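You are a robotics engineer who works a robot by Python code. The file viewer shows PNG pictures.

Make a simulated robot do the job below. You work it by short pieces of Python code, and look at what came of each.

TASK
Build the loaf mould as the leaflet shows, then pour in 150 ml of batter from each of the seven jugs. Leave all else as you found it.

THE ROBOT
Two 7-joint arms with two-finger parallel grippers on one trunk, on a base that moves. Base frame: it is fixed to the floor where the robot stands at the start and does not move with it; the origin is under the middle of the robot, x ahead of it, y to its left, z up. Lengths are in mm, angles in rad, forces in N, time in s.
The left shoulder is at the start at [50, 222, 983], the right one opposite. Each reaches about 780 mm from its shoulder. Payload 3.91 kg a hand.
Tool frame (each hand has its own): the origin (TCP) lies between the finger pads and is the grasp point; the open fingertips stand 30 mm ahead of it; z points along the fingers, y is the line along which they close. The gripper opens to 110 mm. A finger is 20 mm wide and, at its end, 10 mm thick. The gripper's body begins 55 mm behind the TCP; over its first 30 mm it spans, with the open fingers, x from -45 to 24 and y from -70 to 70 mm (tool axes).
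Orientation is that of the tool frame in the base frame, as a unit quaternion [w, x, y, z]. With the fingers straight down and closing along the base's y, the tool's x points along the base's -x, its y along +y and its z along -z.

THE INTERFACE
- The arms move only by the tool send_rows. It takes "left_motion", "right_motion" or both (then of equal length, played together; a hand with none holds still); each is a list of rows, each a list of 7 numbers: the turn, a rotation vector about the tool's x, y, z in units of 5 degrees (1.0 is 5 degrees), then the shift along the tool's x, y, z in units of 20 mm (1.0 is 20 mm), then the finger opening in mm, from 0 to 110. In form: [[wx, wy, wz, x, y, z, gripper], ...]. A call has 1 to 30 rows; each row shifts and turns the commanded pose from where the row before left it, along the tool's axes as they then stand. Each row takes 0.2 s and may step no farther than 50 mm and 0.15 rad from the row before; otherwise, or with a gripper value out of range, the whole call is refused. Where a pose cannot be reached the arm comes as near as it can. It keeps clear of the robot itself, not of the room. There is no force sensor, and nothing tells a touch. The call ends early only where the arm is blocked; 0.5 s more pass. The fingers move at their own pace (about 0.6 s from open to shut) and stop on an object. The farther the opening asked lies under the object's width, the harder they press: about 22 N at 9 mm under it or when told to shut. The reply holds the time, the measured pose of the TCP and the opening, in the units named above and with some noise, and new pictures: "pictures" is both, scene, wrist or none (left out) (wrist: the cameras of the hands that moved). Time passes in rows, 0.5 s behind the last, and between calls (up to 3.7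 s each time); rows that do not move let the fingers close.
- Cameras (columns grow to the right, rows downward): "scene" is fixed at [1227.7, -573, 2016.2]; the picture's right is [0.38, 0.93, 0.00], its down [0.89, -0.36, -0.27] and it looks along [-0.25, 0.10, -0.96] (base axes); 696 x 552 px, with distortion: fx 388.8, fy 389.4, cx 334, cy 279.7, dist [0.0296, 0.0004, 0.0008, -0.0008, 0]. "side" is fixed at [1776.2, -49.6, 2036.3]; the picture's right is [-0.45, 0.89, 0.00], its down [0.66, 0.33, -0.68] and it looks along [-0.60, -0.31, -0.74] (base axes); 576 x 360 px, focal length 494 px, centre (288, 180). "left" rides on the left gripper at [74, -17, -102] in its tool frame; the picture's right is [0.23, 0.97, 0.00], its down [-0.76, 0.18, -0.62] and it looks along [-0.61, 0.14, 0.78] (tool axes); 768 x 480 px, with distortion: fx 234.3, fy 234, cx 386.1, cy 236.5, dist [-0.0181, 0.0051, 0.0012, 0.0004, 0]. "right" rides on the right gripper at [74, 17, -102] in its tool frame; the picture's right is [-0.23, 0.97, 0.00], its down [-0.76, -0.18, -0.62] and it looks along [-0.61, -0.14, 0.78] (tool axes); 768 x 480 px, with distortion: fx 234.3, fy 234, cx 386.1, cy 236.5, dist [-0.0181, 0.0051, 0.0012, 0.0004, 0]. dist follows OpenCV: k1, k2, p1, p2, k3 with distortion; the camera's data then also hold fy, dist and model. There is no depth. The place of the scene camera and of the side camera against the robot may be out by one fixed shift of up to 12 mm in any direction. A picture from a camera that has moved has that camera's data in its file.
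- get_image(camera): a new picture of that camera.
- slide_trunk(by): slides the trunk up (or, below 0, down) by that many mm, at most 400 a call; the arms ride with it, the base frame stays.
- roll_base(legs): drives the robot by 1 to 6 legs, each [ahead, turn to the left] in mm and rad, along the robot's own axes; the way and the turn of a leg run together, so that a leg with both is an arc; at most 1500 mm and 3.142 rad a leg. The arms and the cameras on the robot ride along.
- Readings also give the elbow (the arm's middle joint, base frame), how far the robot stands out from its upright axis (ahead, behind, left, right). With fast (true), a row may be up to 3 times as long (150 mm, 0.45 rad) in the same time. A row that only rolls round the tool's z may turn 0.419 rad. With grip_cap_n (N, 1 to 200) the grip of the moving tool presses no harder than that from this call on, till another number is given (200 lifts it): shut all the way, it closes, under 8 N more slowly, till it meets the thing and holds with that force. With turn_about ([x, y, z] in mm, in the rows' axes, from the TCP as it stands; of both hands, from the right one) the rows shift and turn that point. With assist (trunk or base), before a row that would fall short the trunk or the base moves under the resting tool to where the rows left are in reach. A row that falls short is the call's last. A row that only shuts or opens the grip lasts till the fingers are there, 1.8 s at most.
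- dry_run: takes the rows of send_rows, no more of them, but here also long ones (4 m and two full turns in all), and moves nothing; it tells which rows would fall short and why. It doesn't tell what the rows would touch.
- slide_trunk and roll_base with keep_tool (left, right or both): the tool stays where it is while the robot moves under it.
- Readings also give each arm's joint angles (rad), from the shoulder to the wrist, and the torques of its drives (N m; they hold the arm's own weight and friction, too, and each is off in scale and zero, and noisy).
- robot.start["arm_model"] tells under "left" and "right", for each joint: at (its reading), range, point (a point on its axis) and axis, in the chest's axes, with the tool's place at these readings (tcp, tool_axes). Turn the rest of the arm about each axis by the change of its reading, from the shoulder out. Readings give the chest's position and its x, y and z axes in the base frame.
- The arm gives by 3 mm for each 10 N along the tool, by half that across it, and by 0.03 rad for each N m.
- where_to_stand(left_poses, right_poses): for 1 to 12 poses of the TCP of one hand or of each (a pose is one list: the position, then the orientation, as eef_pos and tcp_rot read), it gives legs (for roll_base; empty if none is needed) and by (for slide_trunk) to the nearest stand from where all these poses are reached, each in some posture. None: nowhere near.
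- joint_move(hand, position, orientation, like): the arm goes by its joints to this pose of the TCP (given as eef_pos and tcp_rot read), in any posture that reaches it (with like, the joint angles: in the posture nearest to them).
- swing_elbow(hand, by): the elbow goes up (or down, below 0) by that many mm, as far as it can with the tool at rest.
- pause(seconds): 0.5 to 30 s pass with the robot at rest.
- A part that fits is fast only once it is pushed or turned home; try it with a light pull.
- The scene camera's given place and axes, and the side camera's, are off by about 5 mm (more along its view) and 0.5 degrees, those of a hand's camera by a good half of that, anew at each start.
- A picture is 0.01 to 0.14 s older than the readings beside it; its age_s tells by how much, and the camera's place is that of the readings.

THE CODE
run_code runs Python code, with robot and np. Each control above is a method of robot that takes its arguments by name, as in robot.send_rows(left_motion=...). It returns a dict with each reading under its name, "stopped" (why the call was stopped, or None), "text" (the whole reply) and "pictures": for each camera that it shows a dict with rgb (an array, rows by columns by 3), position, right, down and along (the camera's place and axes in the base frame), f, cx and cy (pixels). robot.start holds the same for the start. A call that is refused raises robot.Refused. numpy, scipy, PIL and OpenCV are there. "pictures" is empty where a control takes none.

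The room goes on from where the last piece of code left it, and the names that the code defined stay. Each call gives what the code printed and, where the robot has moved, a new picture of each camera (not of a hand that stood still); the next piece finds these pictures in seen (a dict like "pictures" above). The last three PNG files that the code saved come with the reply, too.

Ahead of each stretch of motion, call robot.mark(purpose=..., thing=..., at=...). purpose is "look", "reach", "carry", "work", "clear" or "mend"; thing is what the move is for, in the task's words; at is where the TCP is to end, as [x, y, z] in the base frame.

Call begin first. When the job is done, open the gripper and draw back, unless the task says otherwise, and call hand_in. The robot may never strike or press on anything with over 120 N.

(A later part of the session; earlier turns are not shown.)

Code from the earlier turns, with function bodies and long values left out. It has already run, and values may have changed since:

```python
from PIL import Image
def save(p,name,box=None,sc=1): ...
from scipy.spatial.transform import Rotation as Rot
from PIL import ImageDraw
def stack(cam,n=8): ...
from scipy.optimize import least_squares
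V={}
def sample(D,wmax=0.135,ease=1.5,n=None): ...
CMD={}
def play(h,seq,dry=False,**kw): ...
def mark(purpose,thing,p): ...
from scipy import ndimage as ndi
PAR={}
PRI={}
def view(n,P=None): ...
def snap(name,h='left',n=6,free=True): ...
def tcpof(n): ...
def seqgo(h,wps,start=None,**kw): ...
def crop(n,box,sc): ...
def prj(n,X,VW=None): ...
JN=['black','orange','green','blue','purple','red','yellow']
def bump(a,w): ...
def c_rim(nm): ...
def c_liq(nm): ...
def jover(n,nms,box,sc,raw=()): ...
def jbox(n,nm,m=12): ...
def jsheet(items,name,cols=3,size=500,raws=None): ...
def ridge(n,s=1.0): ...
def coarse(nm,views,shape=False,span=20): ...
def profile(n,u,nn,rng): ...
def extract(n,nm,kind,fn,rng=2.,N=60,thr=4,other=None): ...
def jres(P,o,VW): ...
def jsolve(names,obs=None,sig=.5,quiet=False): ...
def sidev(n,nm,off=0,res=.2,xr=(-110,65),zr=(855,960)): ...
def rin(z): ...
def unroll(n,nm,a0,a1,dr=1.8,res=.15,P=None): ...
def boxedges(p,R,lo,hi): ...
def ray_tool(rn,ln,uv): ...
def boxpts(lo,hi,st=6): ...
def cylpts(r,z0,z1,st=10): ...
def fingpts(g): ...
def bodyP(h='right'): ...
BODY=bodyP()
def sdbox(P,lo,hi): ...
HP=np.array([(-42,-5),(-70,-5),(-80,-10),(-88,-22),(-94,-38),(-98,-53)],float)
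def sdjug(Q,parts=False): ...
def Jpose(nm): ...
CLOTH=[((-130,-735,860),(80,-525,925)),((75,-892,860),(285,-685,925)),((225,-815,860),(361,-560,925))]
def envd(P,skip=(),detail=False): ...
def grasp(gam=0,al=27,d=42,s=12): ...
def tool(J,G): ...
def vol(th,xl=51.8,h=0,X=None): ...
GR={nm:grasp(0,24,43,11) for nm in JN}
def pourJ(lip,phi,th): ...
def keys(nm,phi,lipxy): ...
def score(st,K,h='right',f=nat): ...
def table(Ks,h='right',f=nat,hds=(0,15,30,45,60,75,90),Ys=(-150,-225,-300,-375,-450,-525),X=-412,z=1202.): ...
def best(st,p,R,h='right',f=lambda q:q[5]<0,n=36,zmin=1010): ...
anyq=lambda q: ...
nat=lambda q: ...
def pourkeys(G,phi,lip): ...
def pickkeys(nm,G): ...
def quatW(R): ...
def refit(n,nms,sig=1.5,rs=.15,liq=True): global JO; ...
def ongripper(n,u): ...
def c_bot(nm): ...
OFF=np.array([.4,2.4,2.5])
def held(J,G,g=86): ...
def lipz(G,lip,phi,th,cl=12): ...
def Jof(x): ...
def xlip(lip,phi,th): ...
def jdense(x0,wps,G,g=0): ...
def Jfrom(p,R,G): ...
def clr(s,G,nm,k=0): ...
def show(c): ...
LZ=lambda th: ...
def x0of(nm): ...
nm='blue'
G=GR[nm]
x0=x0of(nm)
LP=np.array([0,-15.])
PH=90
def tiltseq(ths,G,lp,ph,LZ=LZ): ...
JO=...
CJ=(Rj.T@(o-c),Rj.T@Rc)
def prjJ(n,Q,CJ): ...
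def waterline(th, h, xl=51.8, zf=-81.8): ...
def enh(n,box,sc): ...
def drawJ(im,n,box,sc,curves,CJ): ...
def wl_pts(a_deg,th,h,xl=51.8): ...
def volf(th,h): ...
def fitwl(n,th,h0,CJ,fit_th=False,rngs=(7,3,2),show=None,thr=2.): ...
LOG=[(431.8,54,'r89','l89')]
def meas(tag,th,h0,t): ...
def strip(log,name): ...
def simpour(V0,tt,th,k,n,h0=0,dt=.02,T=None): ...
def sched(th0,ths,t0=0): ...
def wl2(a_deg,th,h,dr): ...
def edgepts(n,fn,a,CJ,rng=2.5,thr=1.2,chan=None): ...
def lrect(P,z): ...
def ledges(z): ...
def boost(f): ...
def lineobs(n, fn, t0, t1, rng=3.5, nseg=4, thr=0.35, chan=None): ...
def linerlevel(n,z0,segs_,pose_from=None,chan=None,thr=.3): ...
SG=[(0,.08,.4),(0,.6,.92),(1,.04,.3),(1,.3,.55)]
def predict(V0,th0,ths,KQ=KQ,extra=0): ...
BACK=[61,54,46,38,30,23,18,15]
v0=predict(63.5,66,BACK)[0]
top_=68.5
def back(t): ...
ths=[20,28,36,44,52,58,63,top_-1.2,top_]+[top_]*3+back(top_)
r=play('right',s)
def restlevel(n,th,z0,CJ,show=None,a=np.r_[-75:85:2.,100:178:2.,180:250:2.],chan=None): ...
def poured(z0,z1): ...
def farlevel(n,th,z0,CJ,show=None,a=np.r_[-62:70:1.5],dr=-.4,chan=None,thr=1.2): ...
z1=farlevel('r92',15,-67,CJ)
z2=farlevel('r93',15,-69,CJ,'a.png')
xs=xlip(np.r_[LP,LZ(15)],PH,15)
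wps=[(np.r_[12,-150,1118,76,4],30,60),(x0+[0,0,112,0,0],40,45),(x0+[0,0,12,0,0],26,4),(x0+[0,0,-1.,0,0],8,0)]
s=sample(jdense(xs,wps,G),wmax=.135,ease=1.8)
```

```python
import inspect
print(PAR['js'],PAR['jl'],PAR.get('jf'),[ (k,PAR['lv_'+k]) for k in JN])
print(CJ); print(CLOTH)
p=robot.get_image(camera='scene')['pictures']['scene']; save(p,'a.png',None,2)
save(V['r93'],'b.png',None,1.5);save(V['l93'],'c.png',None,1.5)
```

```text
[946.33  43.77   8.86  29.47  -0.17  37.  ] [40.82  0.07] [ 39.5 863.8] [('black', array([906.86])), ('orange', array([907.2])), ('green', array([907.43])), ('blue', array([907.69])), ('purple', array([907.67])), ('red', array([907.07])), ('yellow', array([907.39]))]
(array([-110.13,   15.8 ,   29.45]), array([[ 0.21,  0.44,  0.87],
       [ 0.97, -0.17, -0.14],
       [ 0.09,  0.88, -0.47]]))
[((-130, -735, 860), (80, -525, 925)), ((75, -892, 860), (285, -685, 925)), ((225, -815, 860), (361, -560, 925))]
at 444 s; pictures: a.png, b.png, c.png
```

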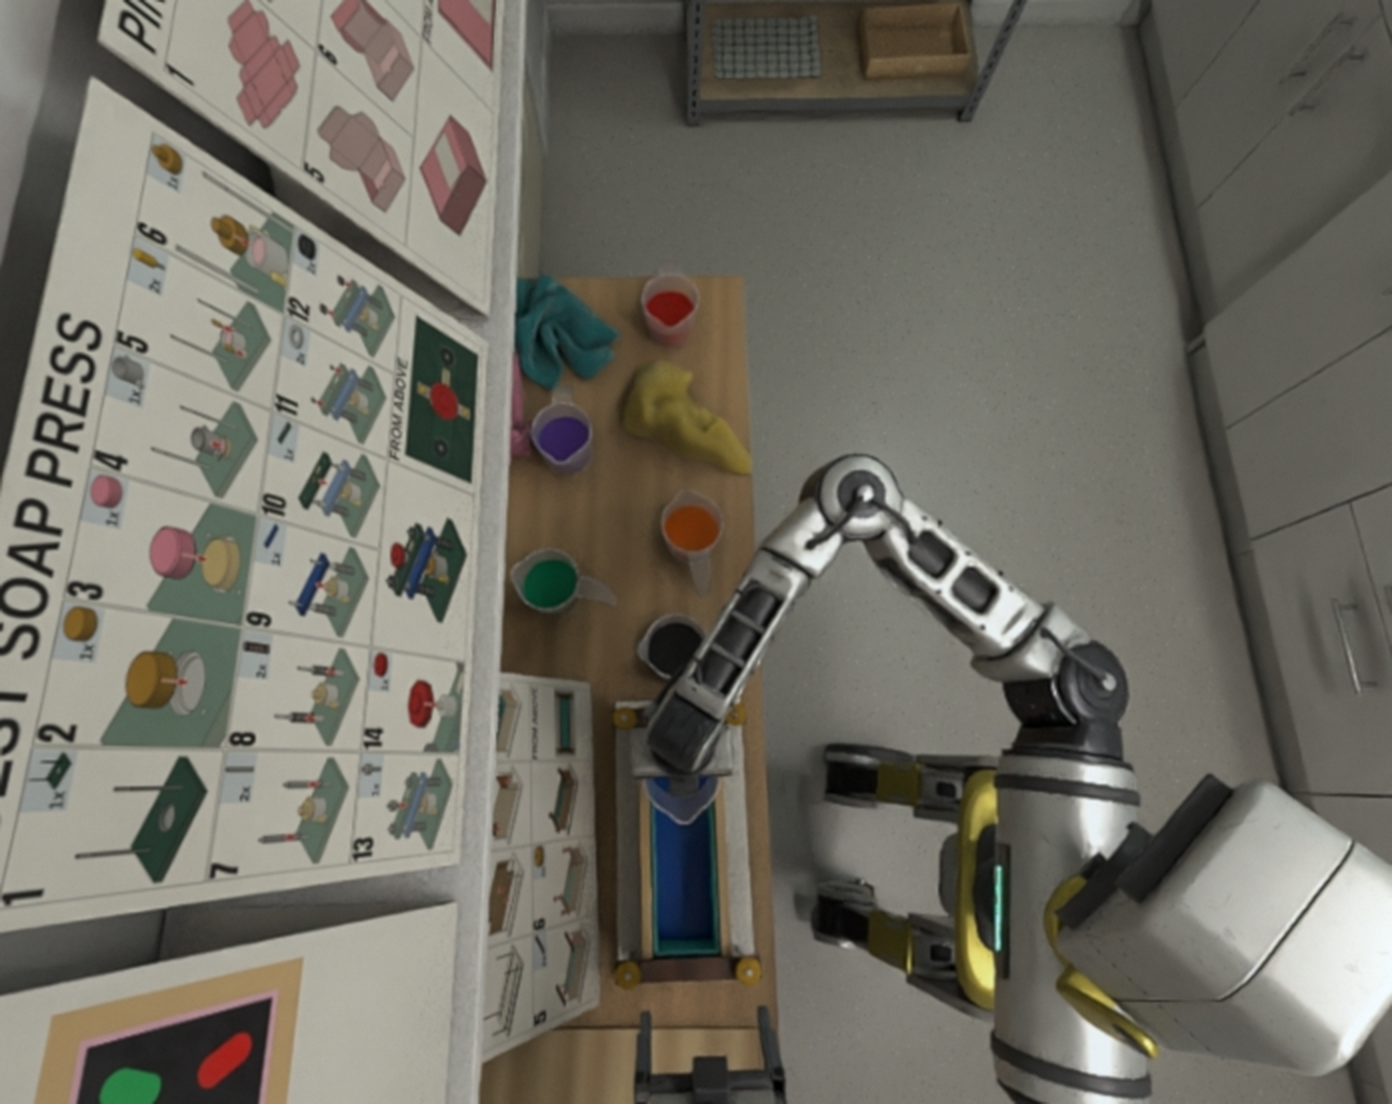

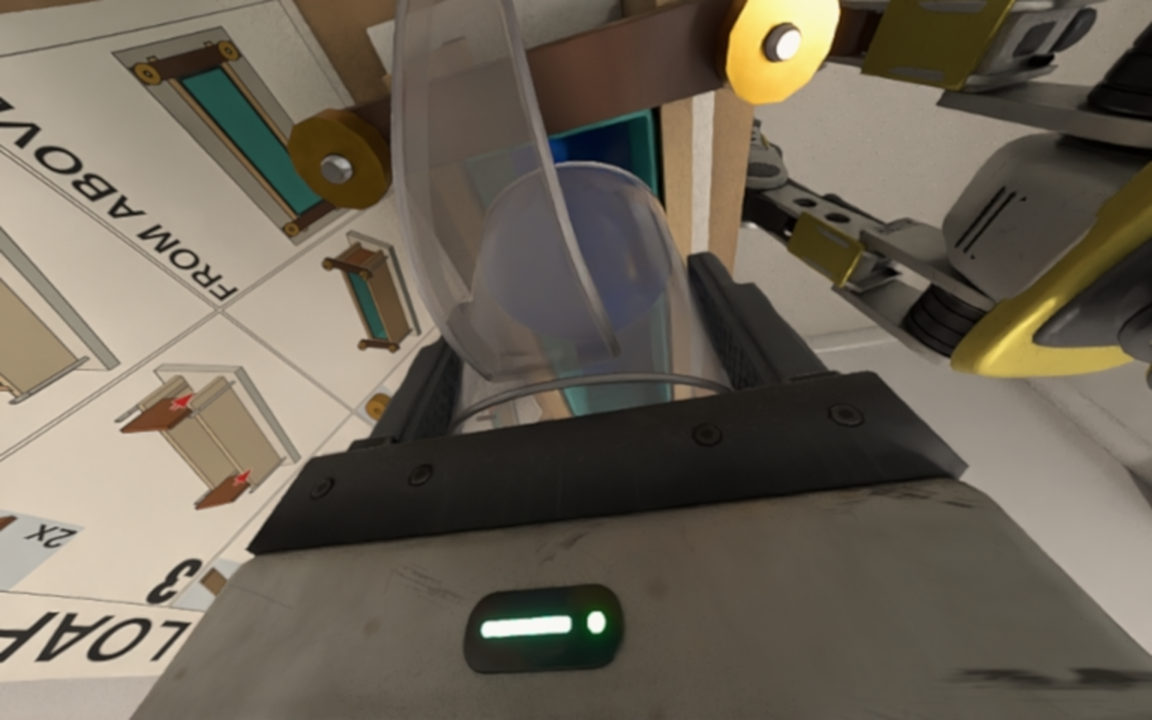

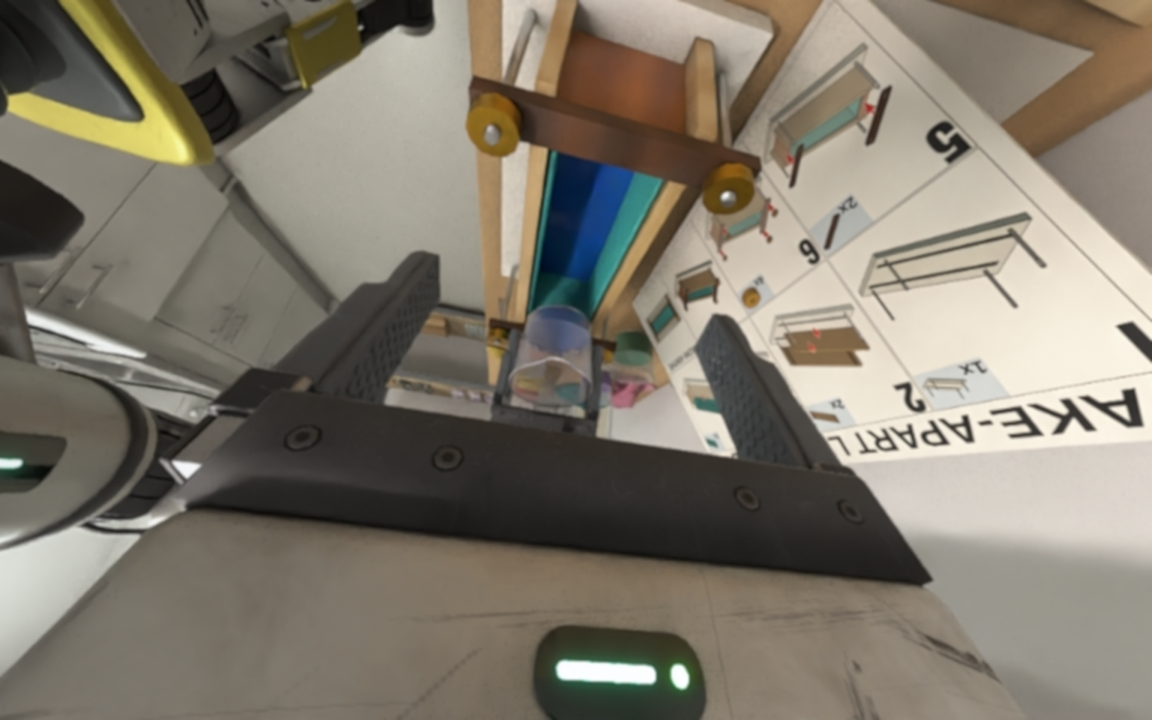

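```python
print(nm,len(s));show(clr(s,G,nm))
mark('carry','blue jug',s[-1][0]);play('right',s)
snap('r94','right',6,free=False);snap('l94','left',6,free=False)
z=farlevel('r94',0,-69.5,CJ,'a.png');print(poured(-38.8,z))
save(V['r94'],'b.png',None,1.5)
```

```text
blue 20
19mo 14mo 15mo 17mo 18mo 30mo 54mo 60pu 59bl 52gr 46gr 40gr 38gr 37gr 23pu 14pu 16pu 13or 7or 5or
right pos [ 127.7 -460.5  912.9] ypr [ -2.91 -24.33   0.03] grip 85.6 q [1.43, 0.79, -1.82, 0.76, 1.85, -0.84, -0.21] trq [14.11, 0.4, 4.08, -0.84, 0.07, 0.2, -0.03]
   err [0.5  0.26 3.05] roterr [ 0.01 -0.33  0.22] chest [-409.7   81.2 1205.5]
r94 read-cmd [0.5  0.26 3.05] cam-cmd [-0.11  0.18  2.08] rot [-0.02 -0.26  0.16]
l94 read-cmd [0.05 0.58 0.7 ] cam-cmd [0.99 0.83 2.53] rot [-0.03  0.06  0.36]
r94 level on axis -70.10 n 68 med 0.40
155.68268971924067
at 448 s; pictures: scene, right, side, a.png, b.png
```

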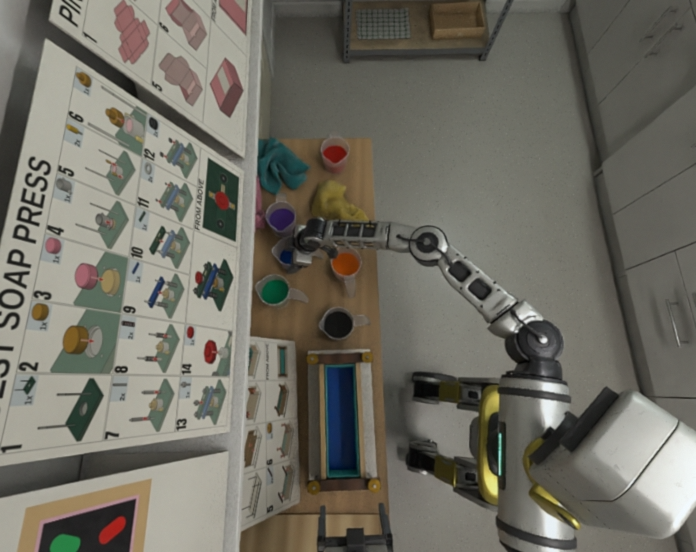

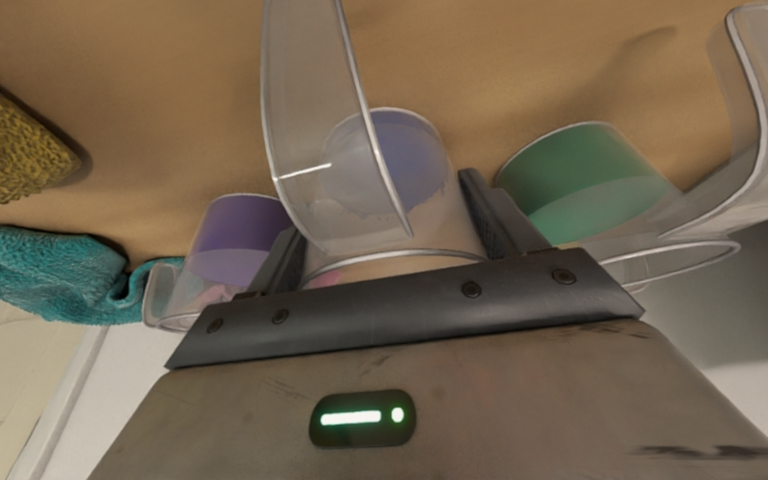

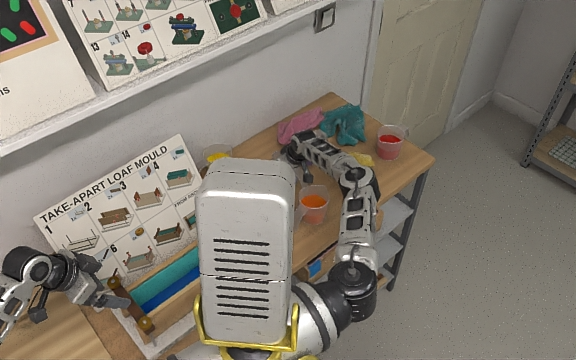

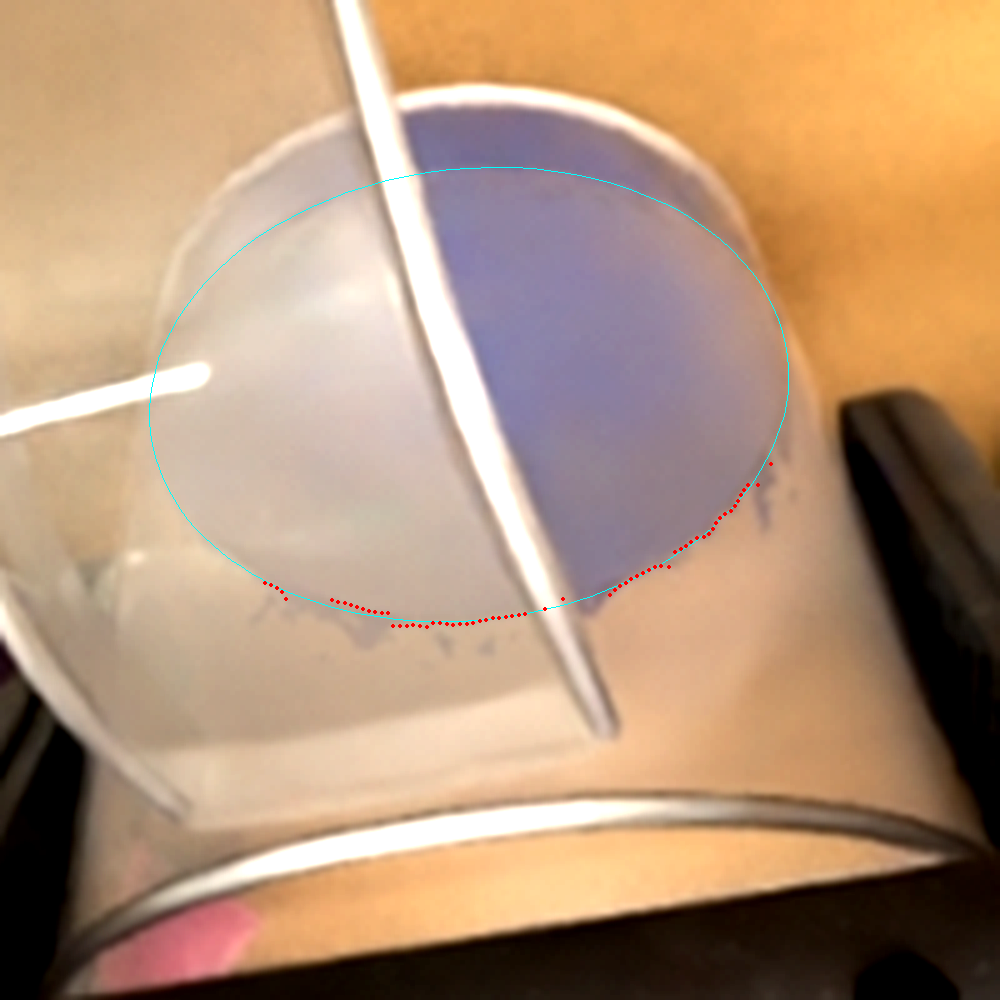

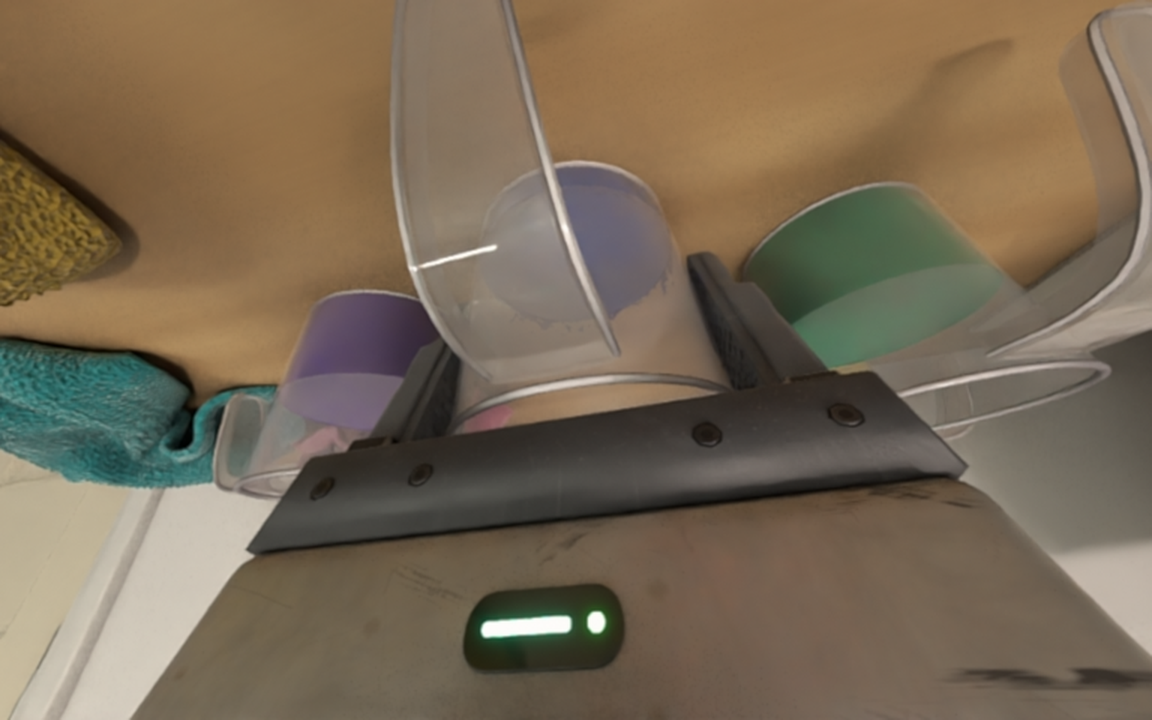

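```python
def gp(nm,back_=0,G=None):
    p,R=tool(Jpose(nm),G or GR[nm]);return p-OFF-back_*R[:,2],R
def fclr(s,skip=('bench',)): return [envd(x[0]+OFF+np.vstack([BODY,fingpts(x[2])])@x[1].T,skip) for x in s]
p0,R0=CMD['right'];print(gp('blue'),p0)
print(gp('green'),gp('green',80))
for l in LOG: print(l)
```

```text
(array([ 127.16, -460.74,  910.85]), array([[-0.91,  0.05,  0.41],
       [ 0.05,  1.  , -0.02],
       [-0.41,  0.  , -0.91]])) [ 127.16 -460.74  909.85]
(array([ 173.93, -344.57,  910.85]), array([[-0.89,  0.24,  0.4 ],
       [ 0.22,  0.97, -0.1 ],
       [-0.41,  0.  , -0.91]])) (array([ 142.32, -336.89,  983.93]), array([[-0.89,  0.24,  0.4 ],
       [ 0.22,  0.97, -0.1 ],
       [-0.41,  0.  , -0.91]]))
(431.8, 54, 'r89', 'l89')
(432.9, 54, 'r90_0', 'l90_0')
(433.9, 54, 'r90_1', 'l90_1')
(436.6, 66, 'r91', 'l91')
(439.7, 15, 'r92', 'l92')
at 448 s; pictures: none, as the robot has not moved
```

```python
p0,R0=CMD['right']
pg,Rg=gp('green')
wps=[(p0-88*R0[:,2],R0,102,30,22),(pg-88*Rg[:,2]+[0,0,0],Rg,102,40,22),(pg-30*Rg[:,2],Rg,102,26,0)]
s=[(p0,R0,102)]*2+seqgo('right',wps,start=(p0,R0,102),ease=1.5)
print(len(s));show(fclr(s))
s2=seqgo('right',[(pg,Rg,102,14,0)],start=s[-1],ease=1);show(fclr(s2))
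play('right',s+s2,dry=True)
for n_ in ['green','black','orange']:
    print(n_,[envd(gp(n_,b)[0]+OFF+np.vstack([BODY,fingpts(102)])@gp(n_)[1].T,('bench',n_)) for b in(0,15,30,50,70)])
```

```text
12
5or 5or 7bl 7bl 7bl 15bl 15bl 15bl 17gr 7gr 6gr 6gr
6gr 6gr 6gr 6gr
16 rows every row is in reach
green [(np.float64(13.5), 'blue'), (np.float64(13.5), 'blue'), (np.float64(13.5), 'blue'), (np.float64(13.9), 'blue'), (np.float64(17.8), 'blue')]
black [(np.float64(6.1), 'mould'), (np.float64(14.5), 'mould'), (np.float64(19.6), 'mould'), (np.float64(19.6), 'mould'), (np.float64(19.6), 'mould')]
orange [(np.float64(6.0), 'black'), (np.float64(16.3), 'blue'), (np.float64(23.7), 'blue'), (np.float64(34.8), 'blue'), (np.float64(47.9), 'blue')]
at 448 s; pictures: scene, side
```

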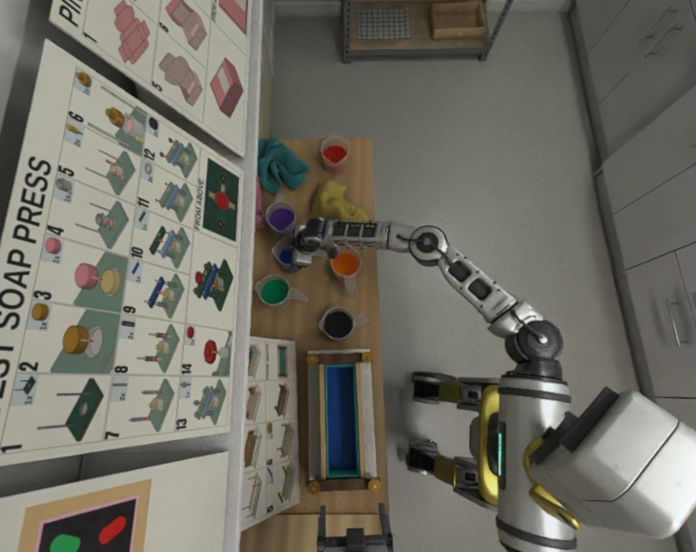

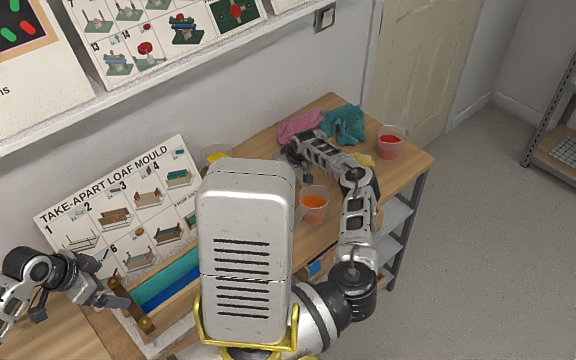

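```python
p0,R0=CMD['right']
s=[(p0,R0,102)]*2+seqgo('right',[(p0-90*R0[:,2],R0,102,30,0)],start=(p0,R0,102),ease=1.2)
mark('clear','blue jug',s[-1][0]);play('right',s)
s=seqgo('right',[((p0-90*R0[:,2]+pg-75*Rg[:,2])/2+[0,0,8],None,104,36,40),(pg-75*Rg[:,2],Rg,106,36,0)],ease=1.5)
s=seqgo('right',[(pg-84*Rg[:,2],Rg,106,36,0)],ease=1.5)
show(fclr(s))
mark('reach','green jug',pg);play('right',s)
snap('r95','right',6)
refit('r95',['green','yellow','black'])
jsheet([('r95','green'),('r95','blue'),('r95','yellow')],'a.png')
```

```text
right pos [  90.8 -458.2  991.1] ypr [ -3.06 -24.27  -0.03] grip 101.8 q [1.7, 1.01, -1.93, 1.13, 1.75, -0.96, -0.02] trq [13.22, -2.23, 5.82, -0.74, 0.1, 0.24, -0.02]
   err [ 0.24  0.54 -0.97] roterr [-0.04 -0.26  0.05] chest [-410.4   81.3 1202.5]
19bl 15bl 14bl 13bl 15bl 21bl
right pos [ 139.7 -335.6  986.3] ypr [-13.38 -24.11  -0.17] grip 105.5 q [1.75, 0.76, -2.02, 1.27, 1.55, -0.95, 0.62] trq [15.78, -1.17, 5.94, -0.55, -0.16, 0.32, -0.01]
   err [-1.08  0.89 -1.29] roterr [-0.18 -0.07  0.21] chest [-409.9   81.1 1200.1]
r95 read-cmd [-1.08  0.89 -1.29] cam-cmd [-1.25  1.48 -0.01] rot [-0.22 -0.07  0.2 ]
r95 tcp-cmd [-0.32  1.74  0.55] [-0.13 -0.15  0.06]
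at 452 s; pictures: scene, right, side, a.png
```

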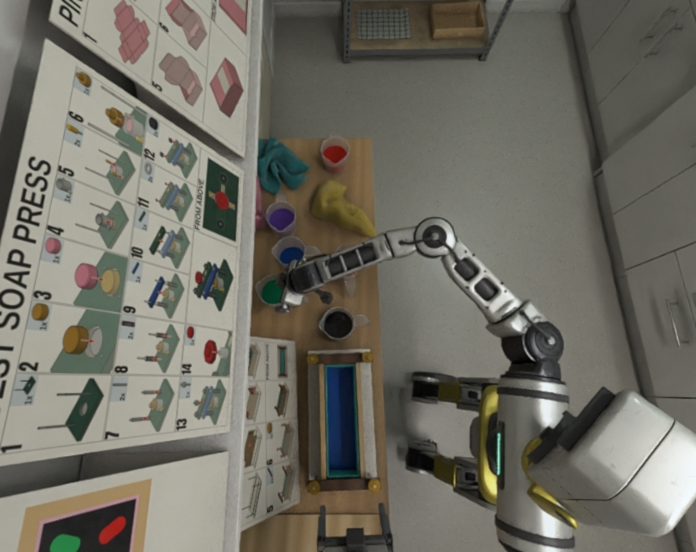

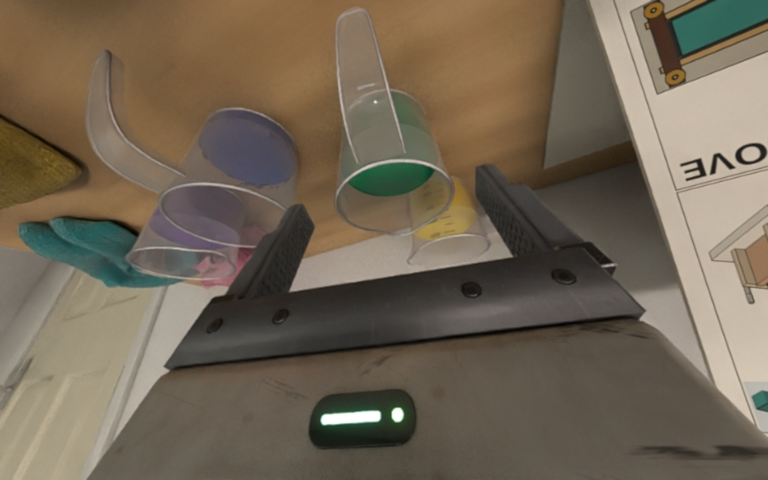

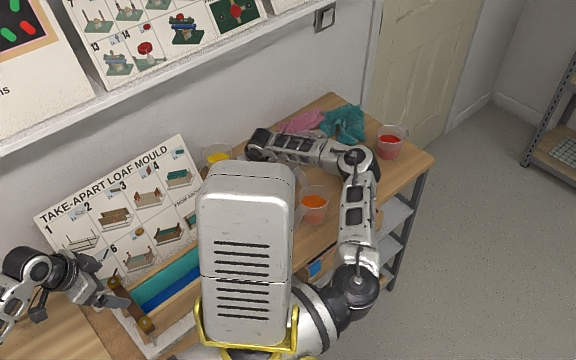

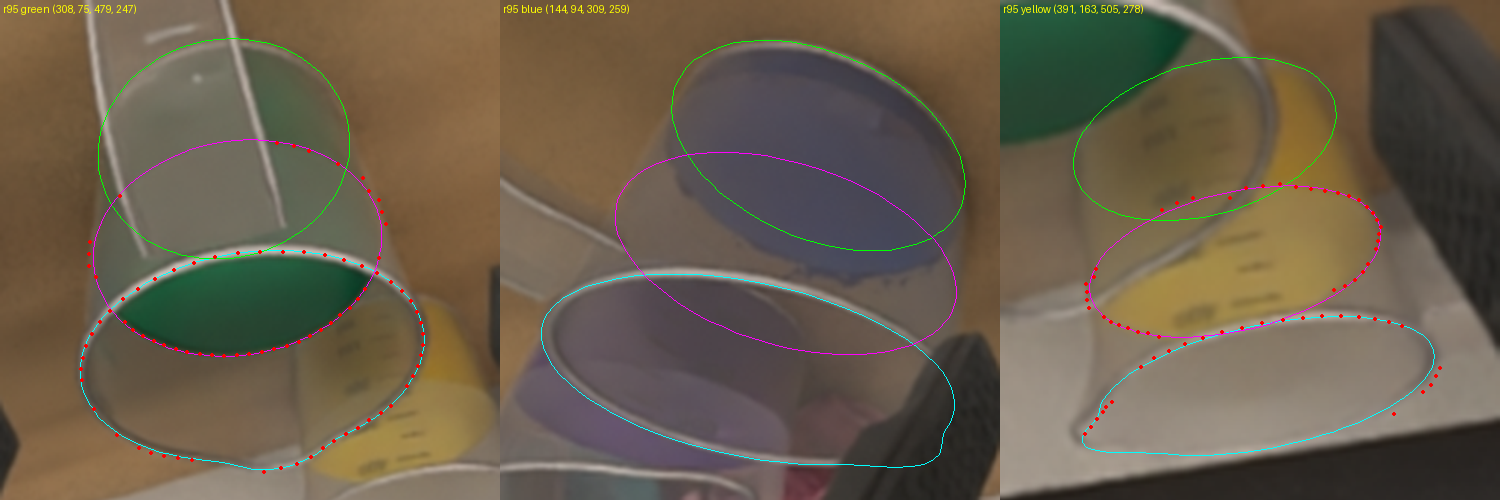

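```python
j0=PAR['j_blue'].copy()
for rng in (4,2):
    JO=[o for o in JO if o['nm']!='blue']
    extract('r95','blue','ridge',c_rim('blue'),rng);jsolve(['j_blue'],[o for o in JO if o['nm']=='blue'])
print(j0,PAR['j_blue'])
p=stack('right',16);im=Image.fromarray(p['rgb']).crop((395,165,495,265)).resize((1000,1000),Image.BICUBIC)
a=np.array(im).astype(float);Image.fromarray(np.clip((a-50)*2.2,0,255).astype('u1')).save('a.png')
jsheet([('r95','blue')],'b.png',1,700)
```

```text
j_blue [ 131.89 -457.02  -11.59] +- [0.33 0.23 2.3 ]
j_blue [ 131.95 -456.99   -3.23] +- [0.34 0.23 2.48]
[ 132.03 -458.58   -3.12] [ 131.95 -456.99   -3.23]
at 452 s; pictures: a.png, b.png
```

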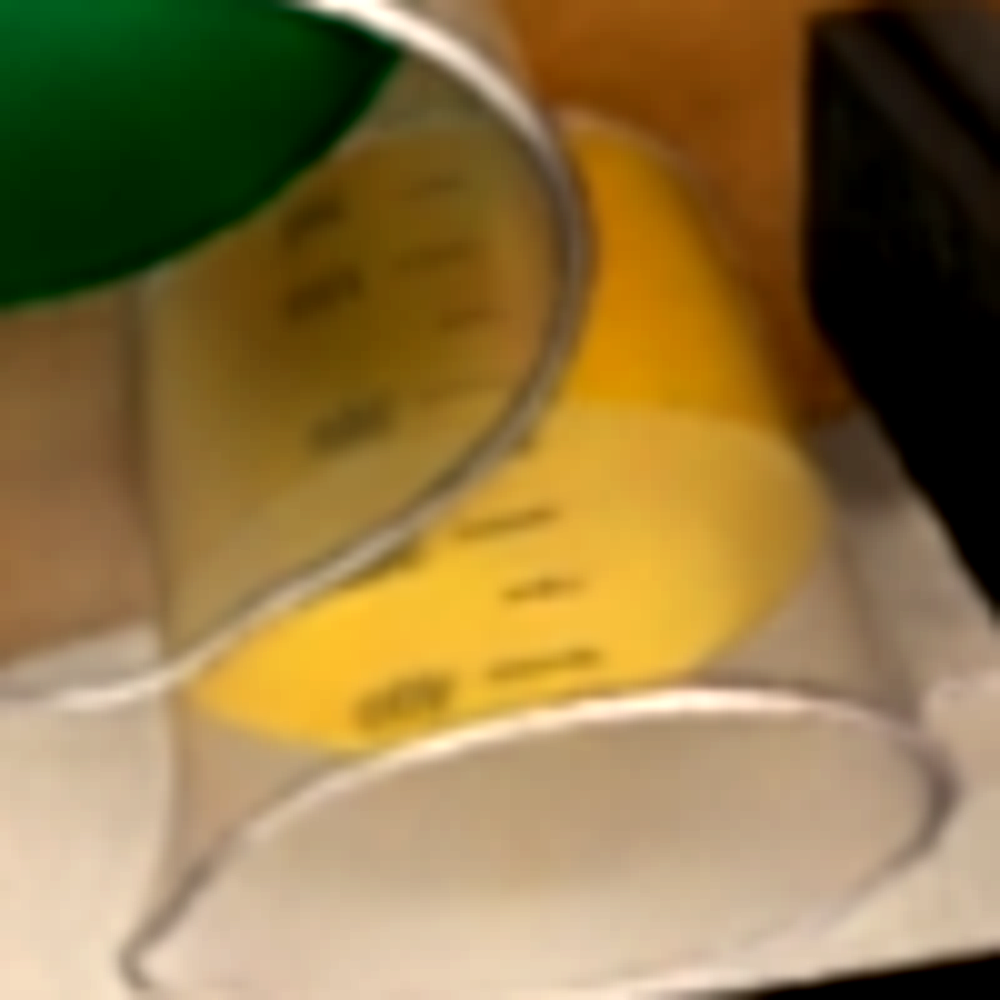

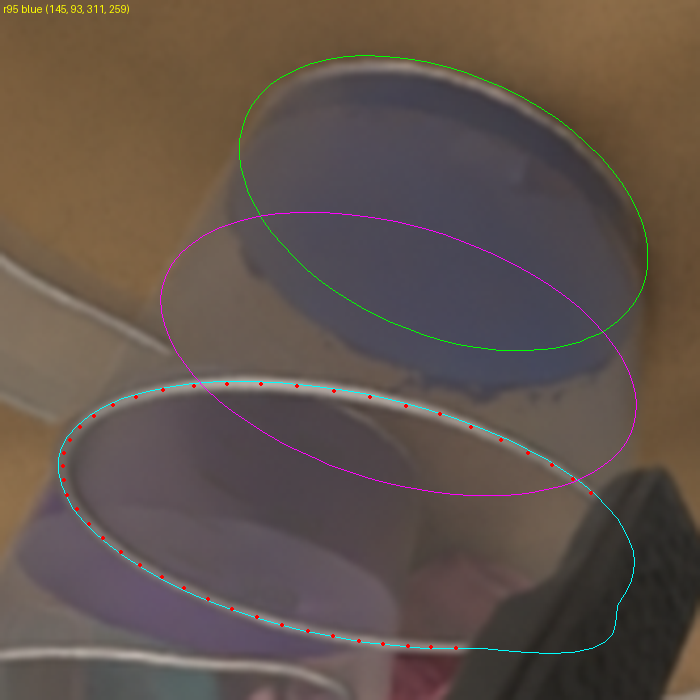

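```python
mk={50:(437,185),100:(432,260),150:(465,317),200:(465,392),250:(520,445),300:(505,522),350:(543,588),400:(545,665)}
c,Rj=Jpose('yellow');out=[]
for v,(x,y) in mk.items():
    uv=np.array([x/10+395-.5,y/10+165-.5])
    f=lambda q:prj('r95',(c+Rj@np.array([(44.2+.056*q[1])*np.cos(q[0]),(44.2+.056*q[1])*np.sin(q[0]),q[1]]))[None])[0]-uv
    r=least_squares(f,[-1.57,-40]);print(v,np.degrees(r.x[0]).round(1),r.x[1].round(1),r.fun.round(2));out.append((v,r.x[1]))
out=np.array(out);print([round(poured(out[i+1,1],out[i,1]),1) for i in range(7)],poured(out[-1,1],out[0,1]))
```

```text
50 -110.6 -72.1 [0. 0.]
100 -106.8 -61.2 [0. 0.]
150 -109.5 -52.2 [0. 0.]
200 -106.7 -42.0 [-0. -0.]
250 -112.5 -33.6 [ 0. -0.]
300 -107.7 -24.2 [ 0. -0.]
350 -110.4 -15.3 [0. 0.]
400 -108.1 -6.2 [-0.  0.]
[np.float64(52.0), np.float64(44.7), np.float64(51.7), np.float64(43.5), np.float64(50.2), np.float64(48.9), np.float64(50.9)] 341.9864307942551
at 452 s; pictures: none, as the robot has not moved
```

```python
def grab(nm,op=104,dp=(0,0,0),tag=None):
    pg,Rg=gp(nm);pg=pg+dp
    s=seqgo('right',[(pg-25*Rg[:,2],Rg,op,26,5),(pg,Rg,op,16,0)],ease=1.3);show(fclr(s))
    mark('reach',nm+' jug',pg);play('right',s+[(pg,Rg,op),(pg,Rg,0),(pg,Rg,0)])
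def fitCJ(n,nm):
    global JO
    PRI['v_'+n]=(np.zeros(6),np.array([3.]*3+[.3]*3))
    for rng in(8,4,2):
        JO=[o for o in JO if o['n']!=n]
        extract(n,nm,'ridge',c_rim(nm),rng);extract(n,nm,'edge',c_liq(nm),rng,other=[c_rim(nm)],thr=4)
        jsolve(['v_'+n],[o for o in JO if o['n']==n],quiet=True)
    o,Rc=view(n);c,Rj=Jpose(nm);C=(Rj.T@(o-c),Rj.T@Rc);t,Rt=tcpof(n)
    print('CJ',C[0].round(2),'tcp in jug',(Rj.T@(t-c)).round(2),'plan',GR[nm][0].round(2),'rot',np.degrees(Rot.from_matrix(Rj.T@Rt@GR[nm][1].T).as_rotvec()).round(2));return C
CJs={'blue':CJ}
nm='green';G=GR[nm];x0=x0of(nm)
grab(nm,104,(0.5,0.4,0.5))
snap('r96','right',8,free=False);CJ=fitCJ('r96',nm);CJs[nm]=CJ
jsheet([('r96',nm)],'a.png',1,900)
```

```text
15gr 8gr 7gr 7gr 7gr 7gr
right pos [ 174.8 -343.2  910.8] ypr [-13.91 -24.06  -0.17] grip 86.3 q [1.54, 0.6, -2.0, 0.93, 1.62, -0.82, 0.48] trq [16.61, -0.69, 4.77, -0.77, -0.2, 0.21, 0.16]
   err [ 0.39  0.98 -0.55] roterr [-0.16 -0.03 -0.31] chest [-409.9   81.1 1199.8]
r96 read-cmd [ 0.39  0.98 -0.55] cam-cmd [-0.18  1.69 -0.7 ] rot [-0.12 -0.08 -0.27]
CJ [-104.83   16.72   28.74] tcp in jug [ -0.34   1.71 -35.87] plan [ -4.47   0.   -32.95] rot [ 1.21  1.09 -0.54]
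at 454 s; pictures: scene, right, side, a.png
```

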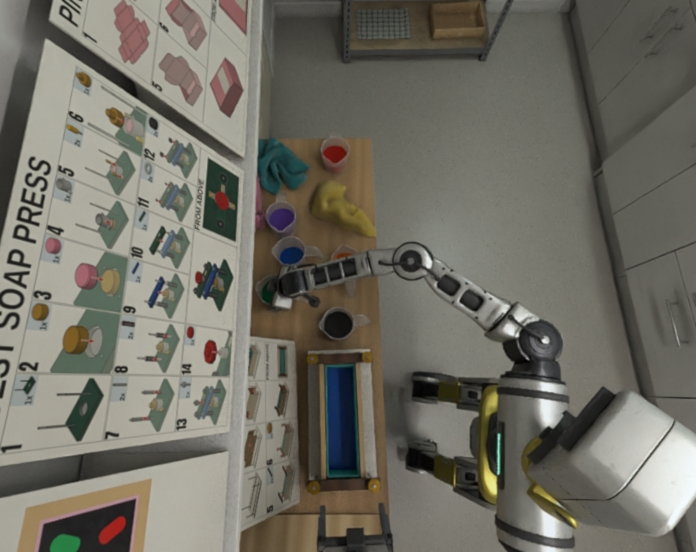

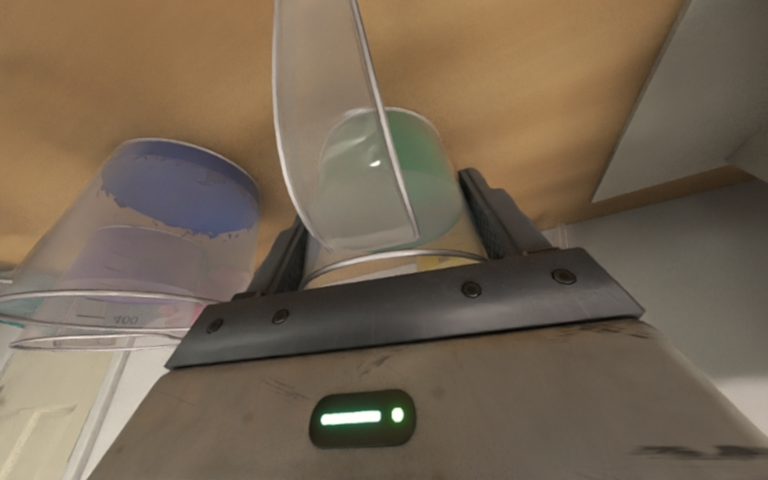

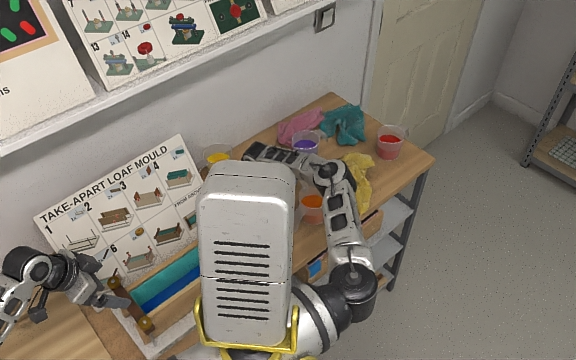

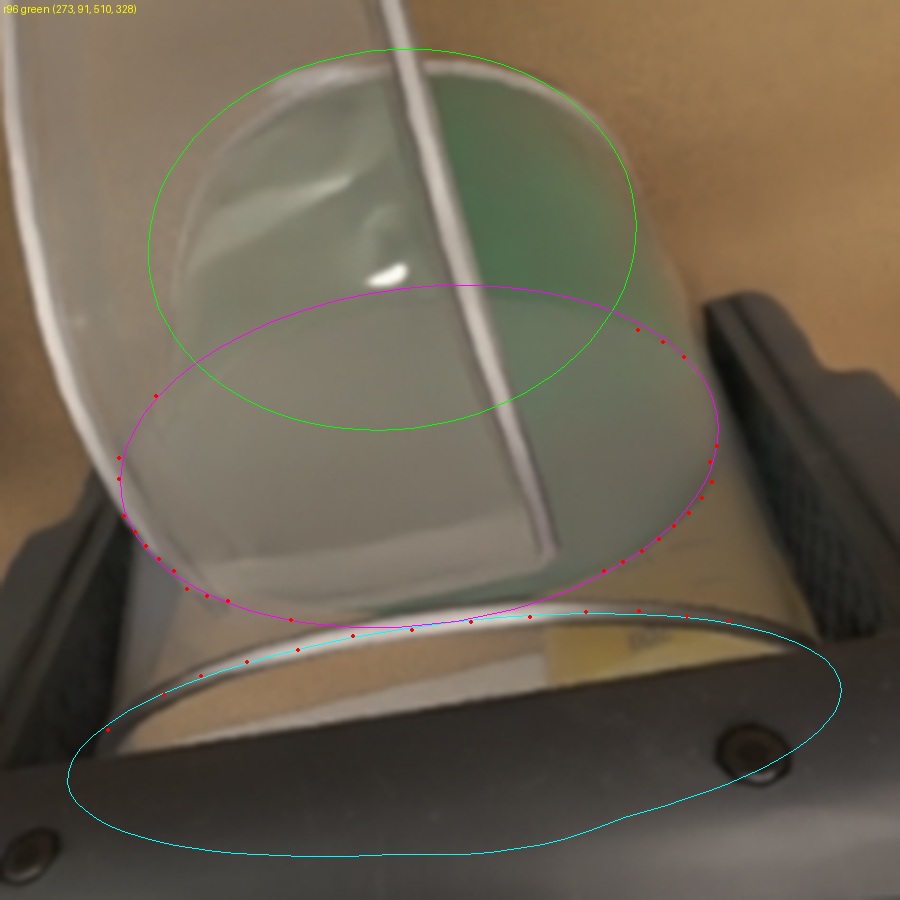

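```python
def ridgeJ(n,fn,a,C,rng,thr=3):
    U=prjJ(n,fn(a),C);U2=prjJ(n,fn(a+.3),C);o=[]
    for ai,u,u2 in zip(a,U,U2):
        if ongripper(n,u+[0,3]): continue
        d=(u2-u)/np.linalg.norm(u2-u);nn=np.array([-d[1],d[0]]);s_,pr=profile(n,u,nn,rng)
        g=-ndi.gaussian_filter1d(pr.min(1),12,order=2,mode='nearest')*100;i=15+np.argmax(g[15:-15])
        if g[i]>thr and 15<i<len(s_)-16: o.append((ai,u+s_[i]*nn,nn))
    return [np.array(x) for x in zip(*o)]
ring=lambda r,z:(lambda a:np.c_[r*np.cos(np.radians(a)),r*np.sin(np.radians(a)),np.full(len(a),z)])
def fitC(n,C0,show=None,rz=(39.0,-82.3)):
    x=np.zeros(3);F=[(ring(43.8,0),np.r_[125:240:3.]),(ring(*rz),np.r_[125:240:3.])]
    for rng in(4,2):
        O_=[ridgeJ(n,f,a,(C0[0]+x,C0[1]),rng,thr=1.5) for f,a in F]
        res=lambda y:np.concatenate([((prjJ(n,f(o[0]),(C0[0]+y,C0[1]))-o[1])*o[2]).sum(1) for (f,a),o in zip(F,O_)]+[y/20])
        r=least_squares(res,x,loss='cauchy',f_scale=.3);x=r.x
    C=(C0[0]+x,C0[1]);print(n,C[0].round(2),'med',np.median(np.abs(r.fun)).round(2),[len(o[0]) for o in O_])
    if show:
        box=(290,90,490,290);im=crop(n,box,5);drawJ(im,n,box,5,[(f(np.r_[0:361:3.]),'cyan') for f,a in F],C);d=ImageDraw.Draw(im)
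        for o in O_:
            for u in o[1]: u=(u+.5-box[:2])*5;d.ellipse([u[0]-1.5,u[1]-1.5,u[0]+1.5,u[1]+1.5],fill='red')
        im.save(show)
    return C
for n in('r87','r94','r93'): fitC(n,CJs['blue'],'a.png' if n=='r87' else None)
C=fitC('r96',CJs['blue'],'b.png')
```

```text
r87 [-111.08   15.93   29.96] med 0.13 [26, 34]
r94 [-111.51   15.94   30.35] med 0.18 [27, 37]
r93 [-111.63   15.97   30.65] med 0.14 [25, 26]
r96 [-110.92   15.97   29.83] med 0.31 [27, 35]
at 454 s; pictures: a.png, b.png
```

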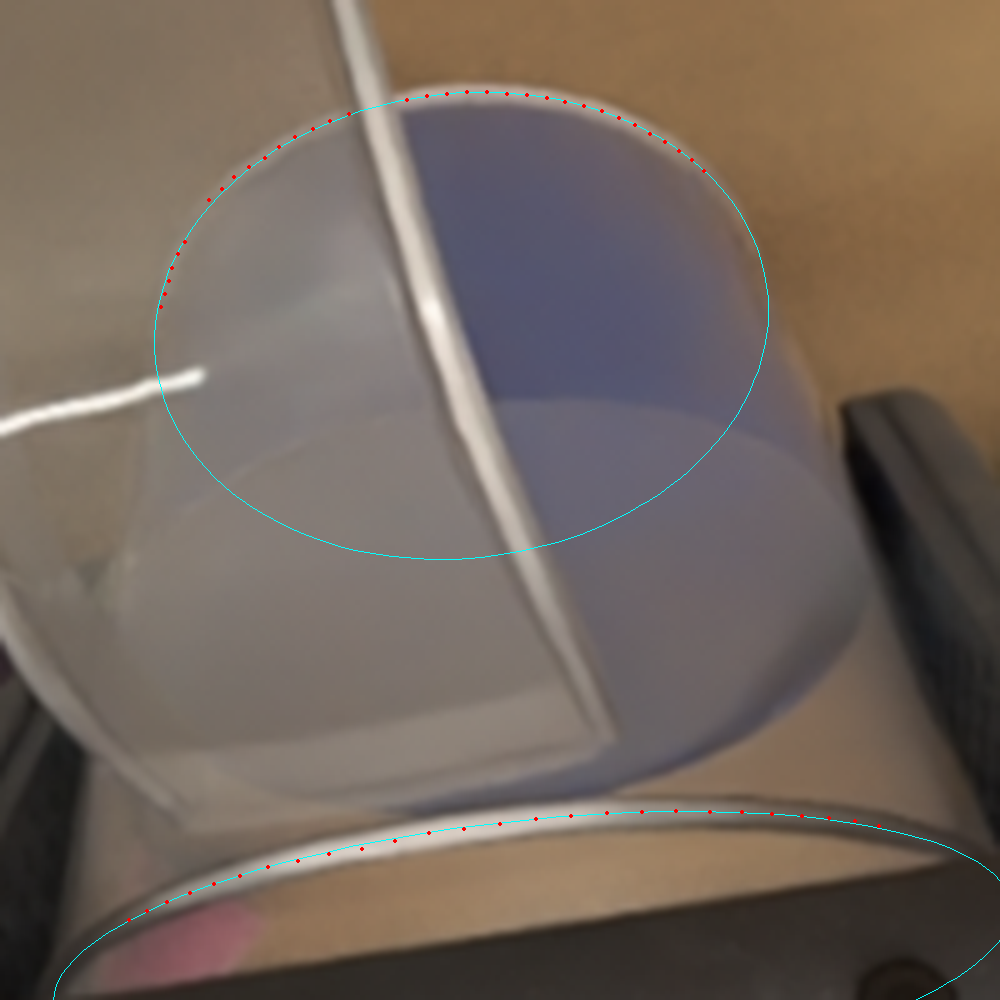

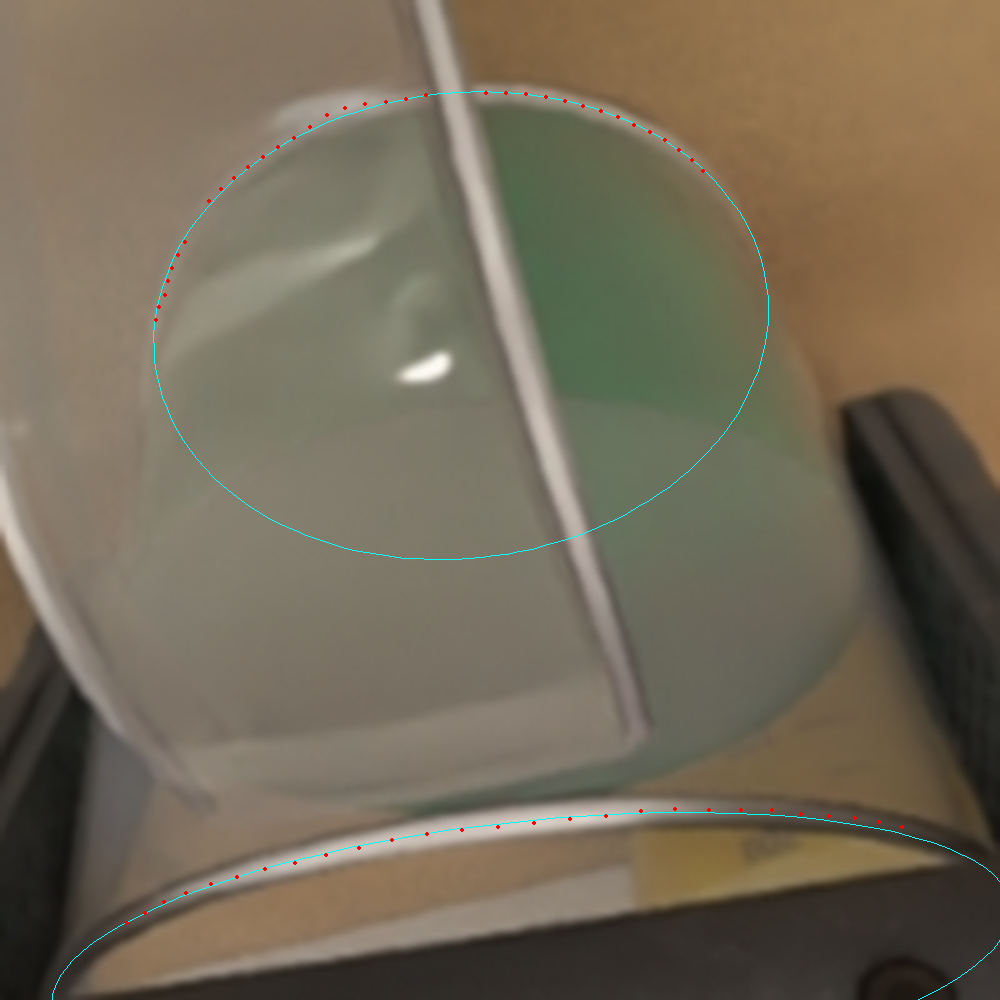

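```python
CJ=CJs[nm]=CJs['blue']
print(HP)
def hyaw(n,C):
    # yaw of the jug in the hand from the handle's edges
    def pts(y,a): 
        Q=np.c_[np.interp(a,[0,1],[-48,-75]),np.full(len(a),y),np.interp(a,[0,1],[np.interp(48,-HP[:,0],HP[:,1]),np.interp(75,-HP[:,0],HP[:,1])])];return Q
    im=crop(n,(250,0,500,290),3.4)
    drawJ(im,n,(250,0,500,290),3.4,[(np.c_[HP[:,0],np.full(len(HP),y),HP[:,1]],'cyan') for y in(-15,15)],C);return im
M=Image.new('RGB',(1700,986));M.paste(hyaw('r87',CJ),(0,0));M.paste(hyaw('r96',CJ),(850,0));M.save('a.png')
def pourths(top,hold=8,up=None):
    u=np.array([0,.2,.36,.48,.58,.67,.75,.82,.88,.93,.97,1.])[1:];return list(28+(top-28)*u)+[top]*hold+back(top)
for top in(66,67,68,69,70,71):
    print(top,[np.round(predict(211.8,28,pourths(top,h)),1) for h in(5,8,11)],len(pourths(top,11)))
wps=[(x0+[0,0,112,0,0],22,45),(np.r_[12,-150,1118,76,8],38,60),(xlip(np.r_[LP,LZ(28)],PH,28),26,0)]
s=sample(jdense(x0,wps,G),wmax=.125,ease=2.5);print(len(s));show(clr(s,G,nm))
show(clr(tiltseq(pourths(70),G,LP,PH),G,nm));play('right',s,dry=True)
```

```text
[[-42.  -5.]
 [-70.  -5.]
 [-80. -10.]
 [-88. -22.]
 [-94. -38.]
 [-98. -53.]]
66 [array([ 65.2, 111.3]), array([ 61.2, 111.3]), array([ 58.6, 111.3])] 30
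67 [array([ 60. , 115.5]), array([ 56.1, 115.5]), array([ 53.6, 115.5])] 30
68 [array([ 54.9, 119.5]), array([ 51.2, 119.5]), array([ 48.7, 119.5])] 30
69 [array([ 50.1, 124.3]), array([ 46.4, 124.3]), array([ 44.1, 124.3])] 30
70 [array([ 45.3, 130.1]), array([ 41.9, 130.1]), array([ 39.6, 130.1])] 30
71 [array([ 40.8, 135.7]), array([ 37.5, 135.7]), array([ 35.3, 135.7])] 30
23
20bl 19bl 20bl 24bl 31bl 49bl 58le 49le 52le 48le 49le 43mo 36mo 24mo 13mo 11mo 13mo 14mo 15mo 14mo 16mo 16mo 15mo
14mo 14mo 14mo 14mo 14mo 15mo 15mo 15mo 17mo 19mo 20mo 20mo 20mo 20mo 20mo 20mo 20mo 20mo 20mo 15mo 14mo 14mo 14mo 14mo 15mo 15mo 15mo
23 rows every row is in reach
at 454 s; pictures: scene, side, a.png
```

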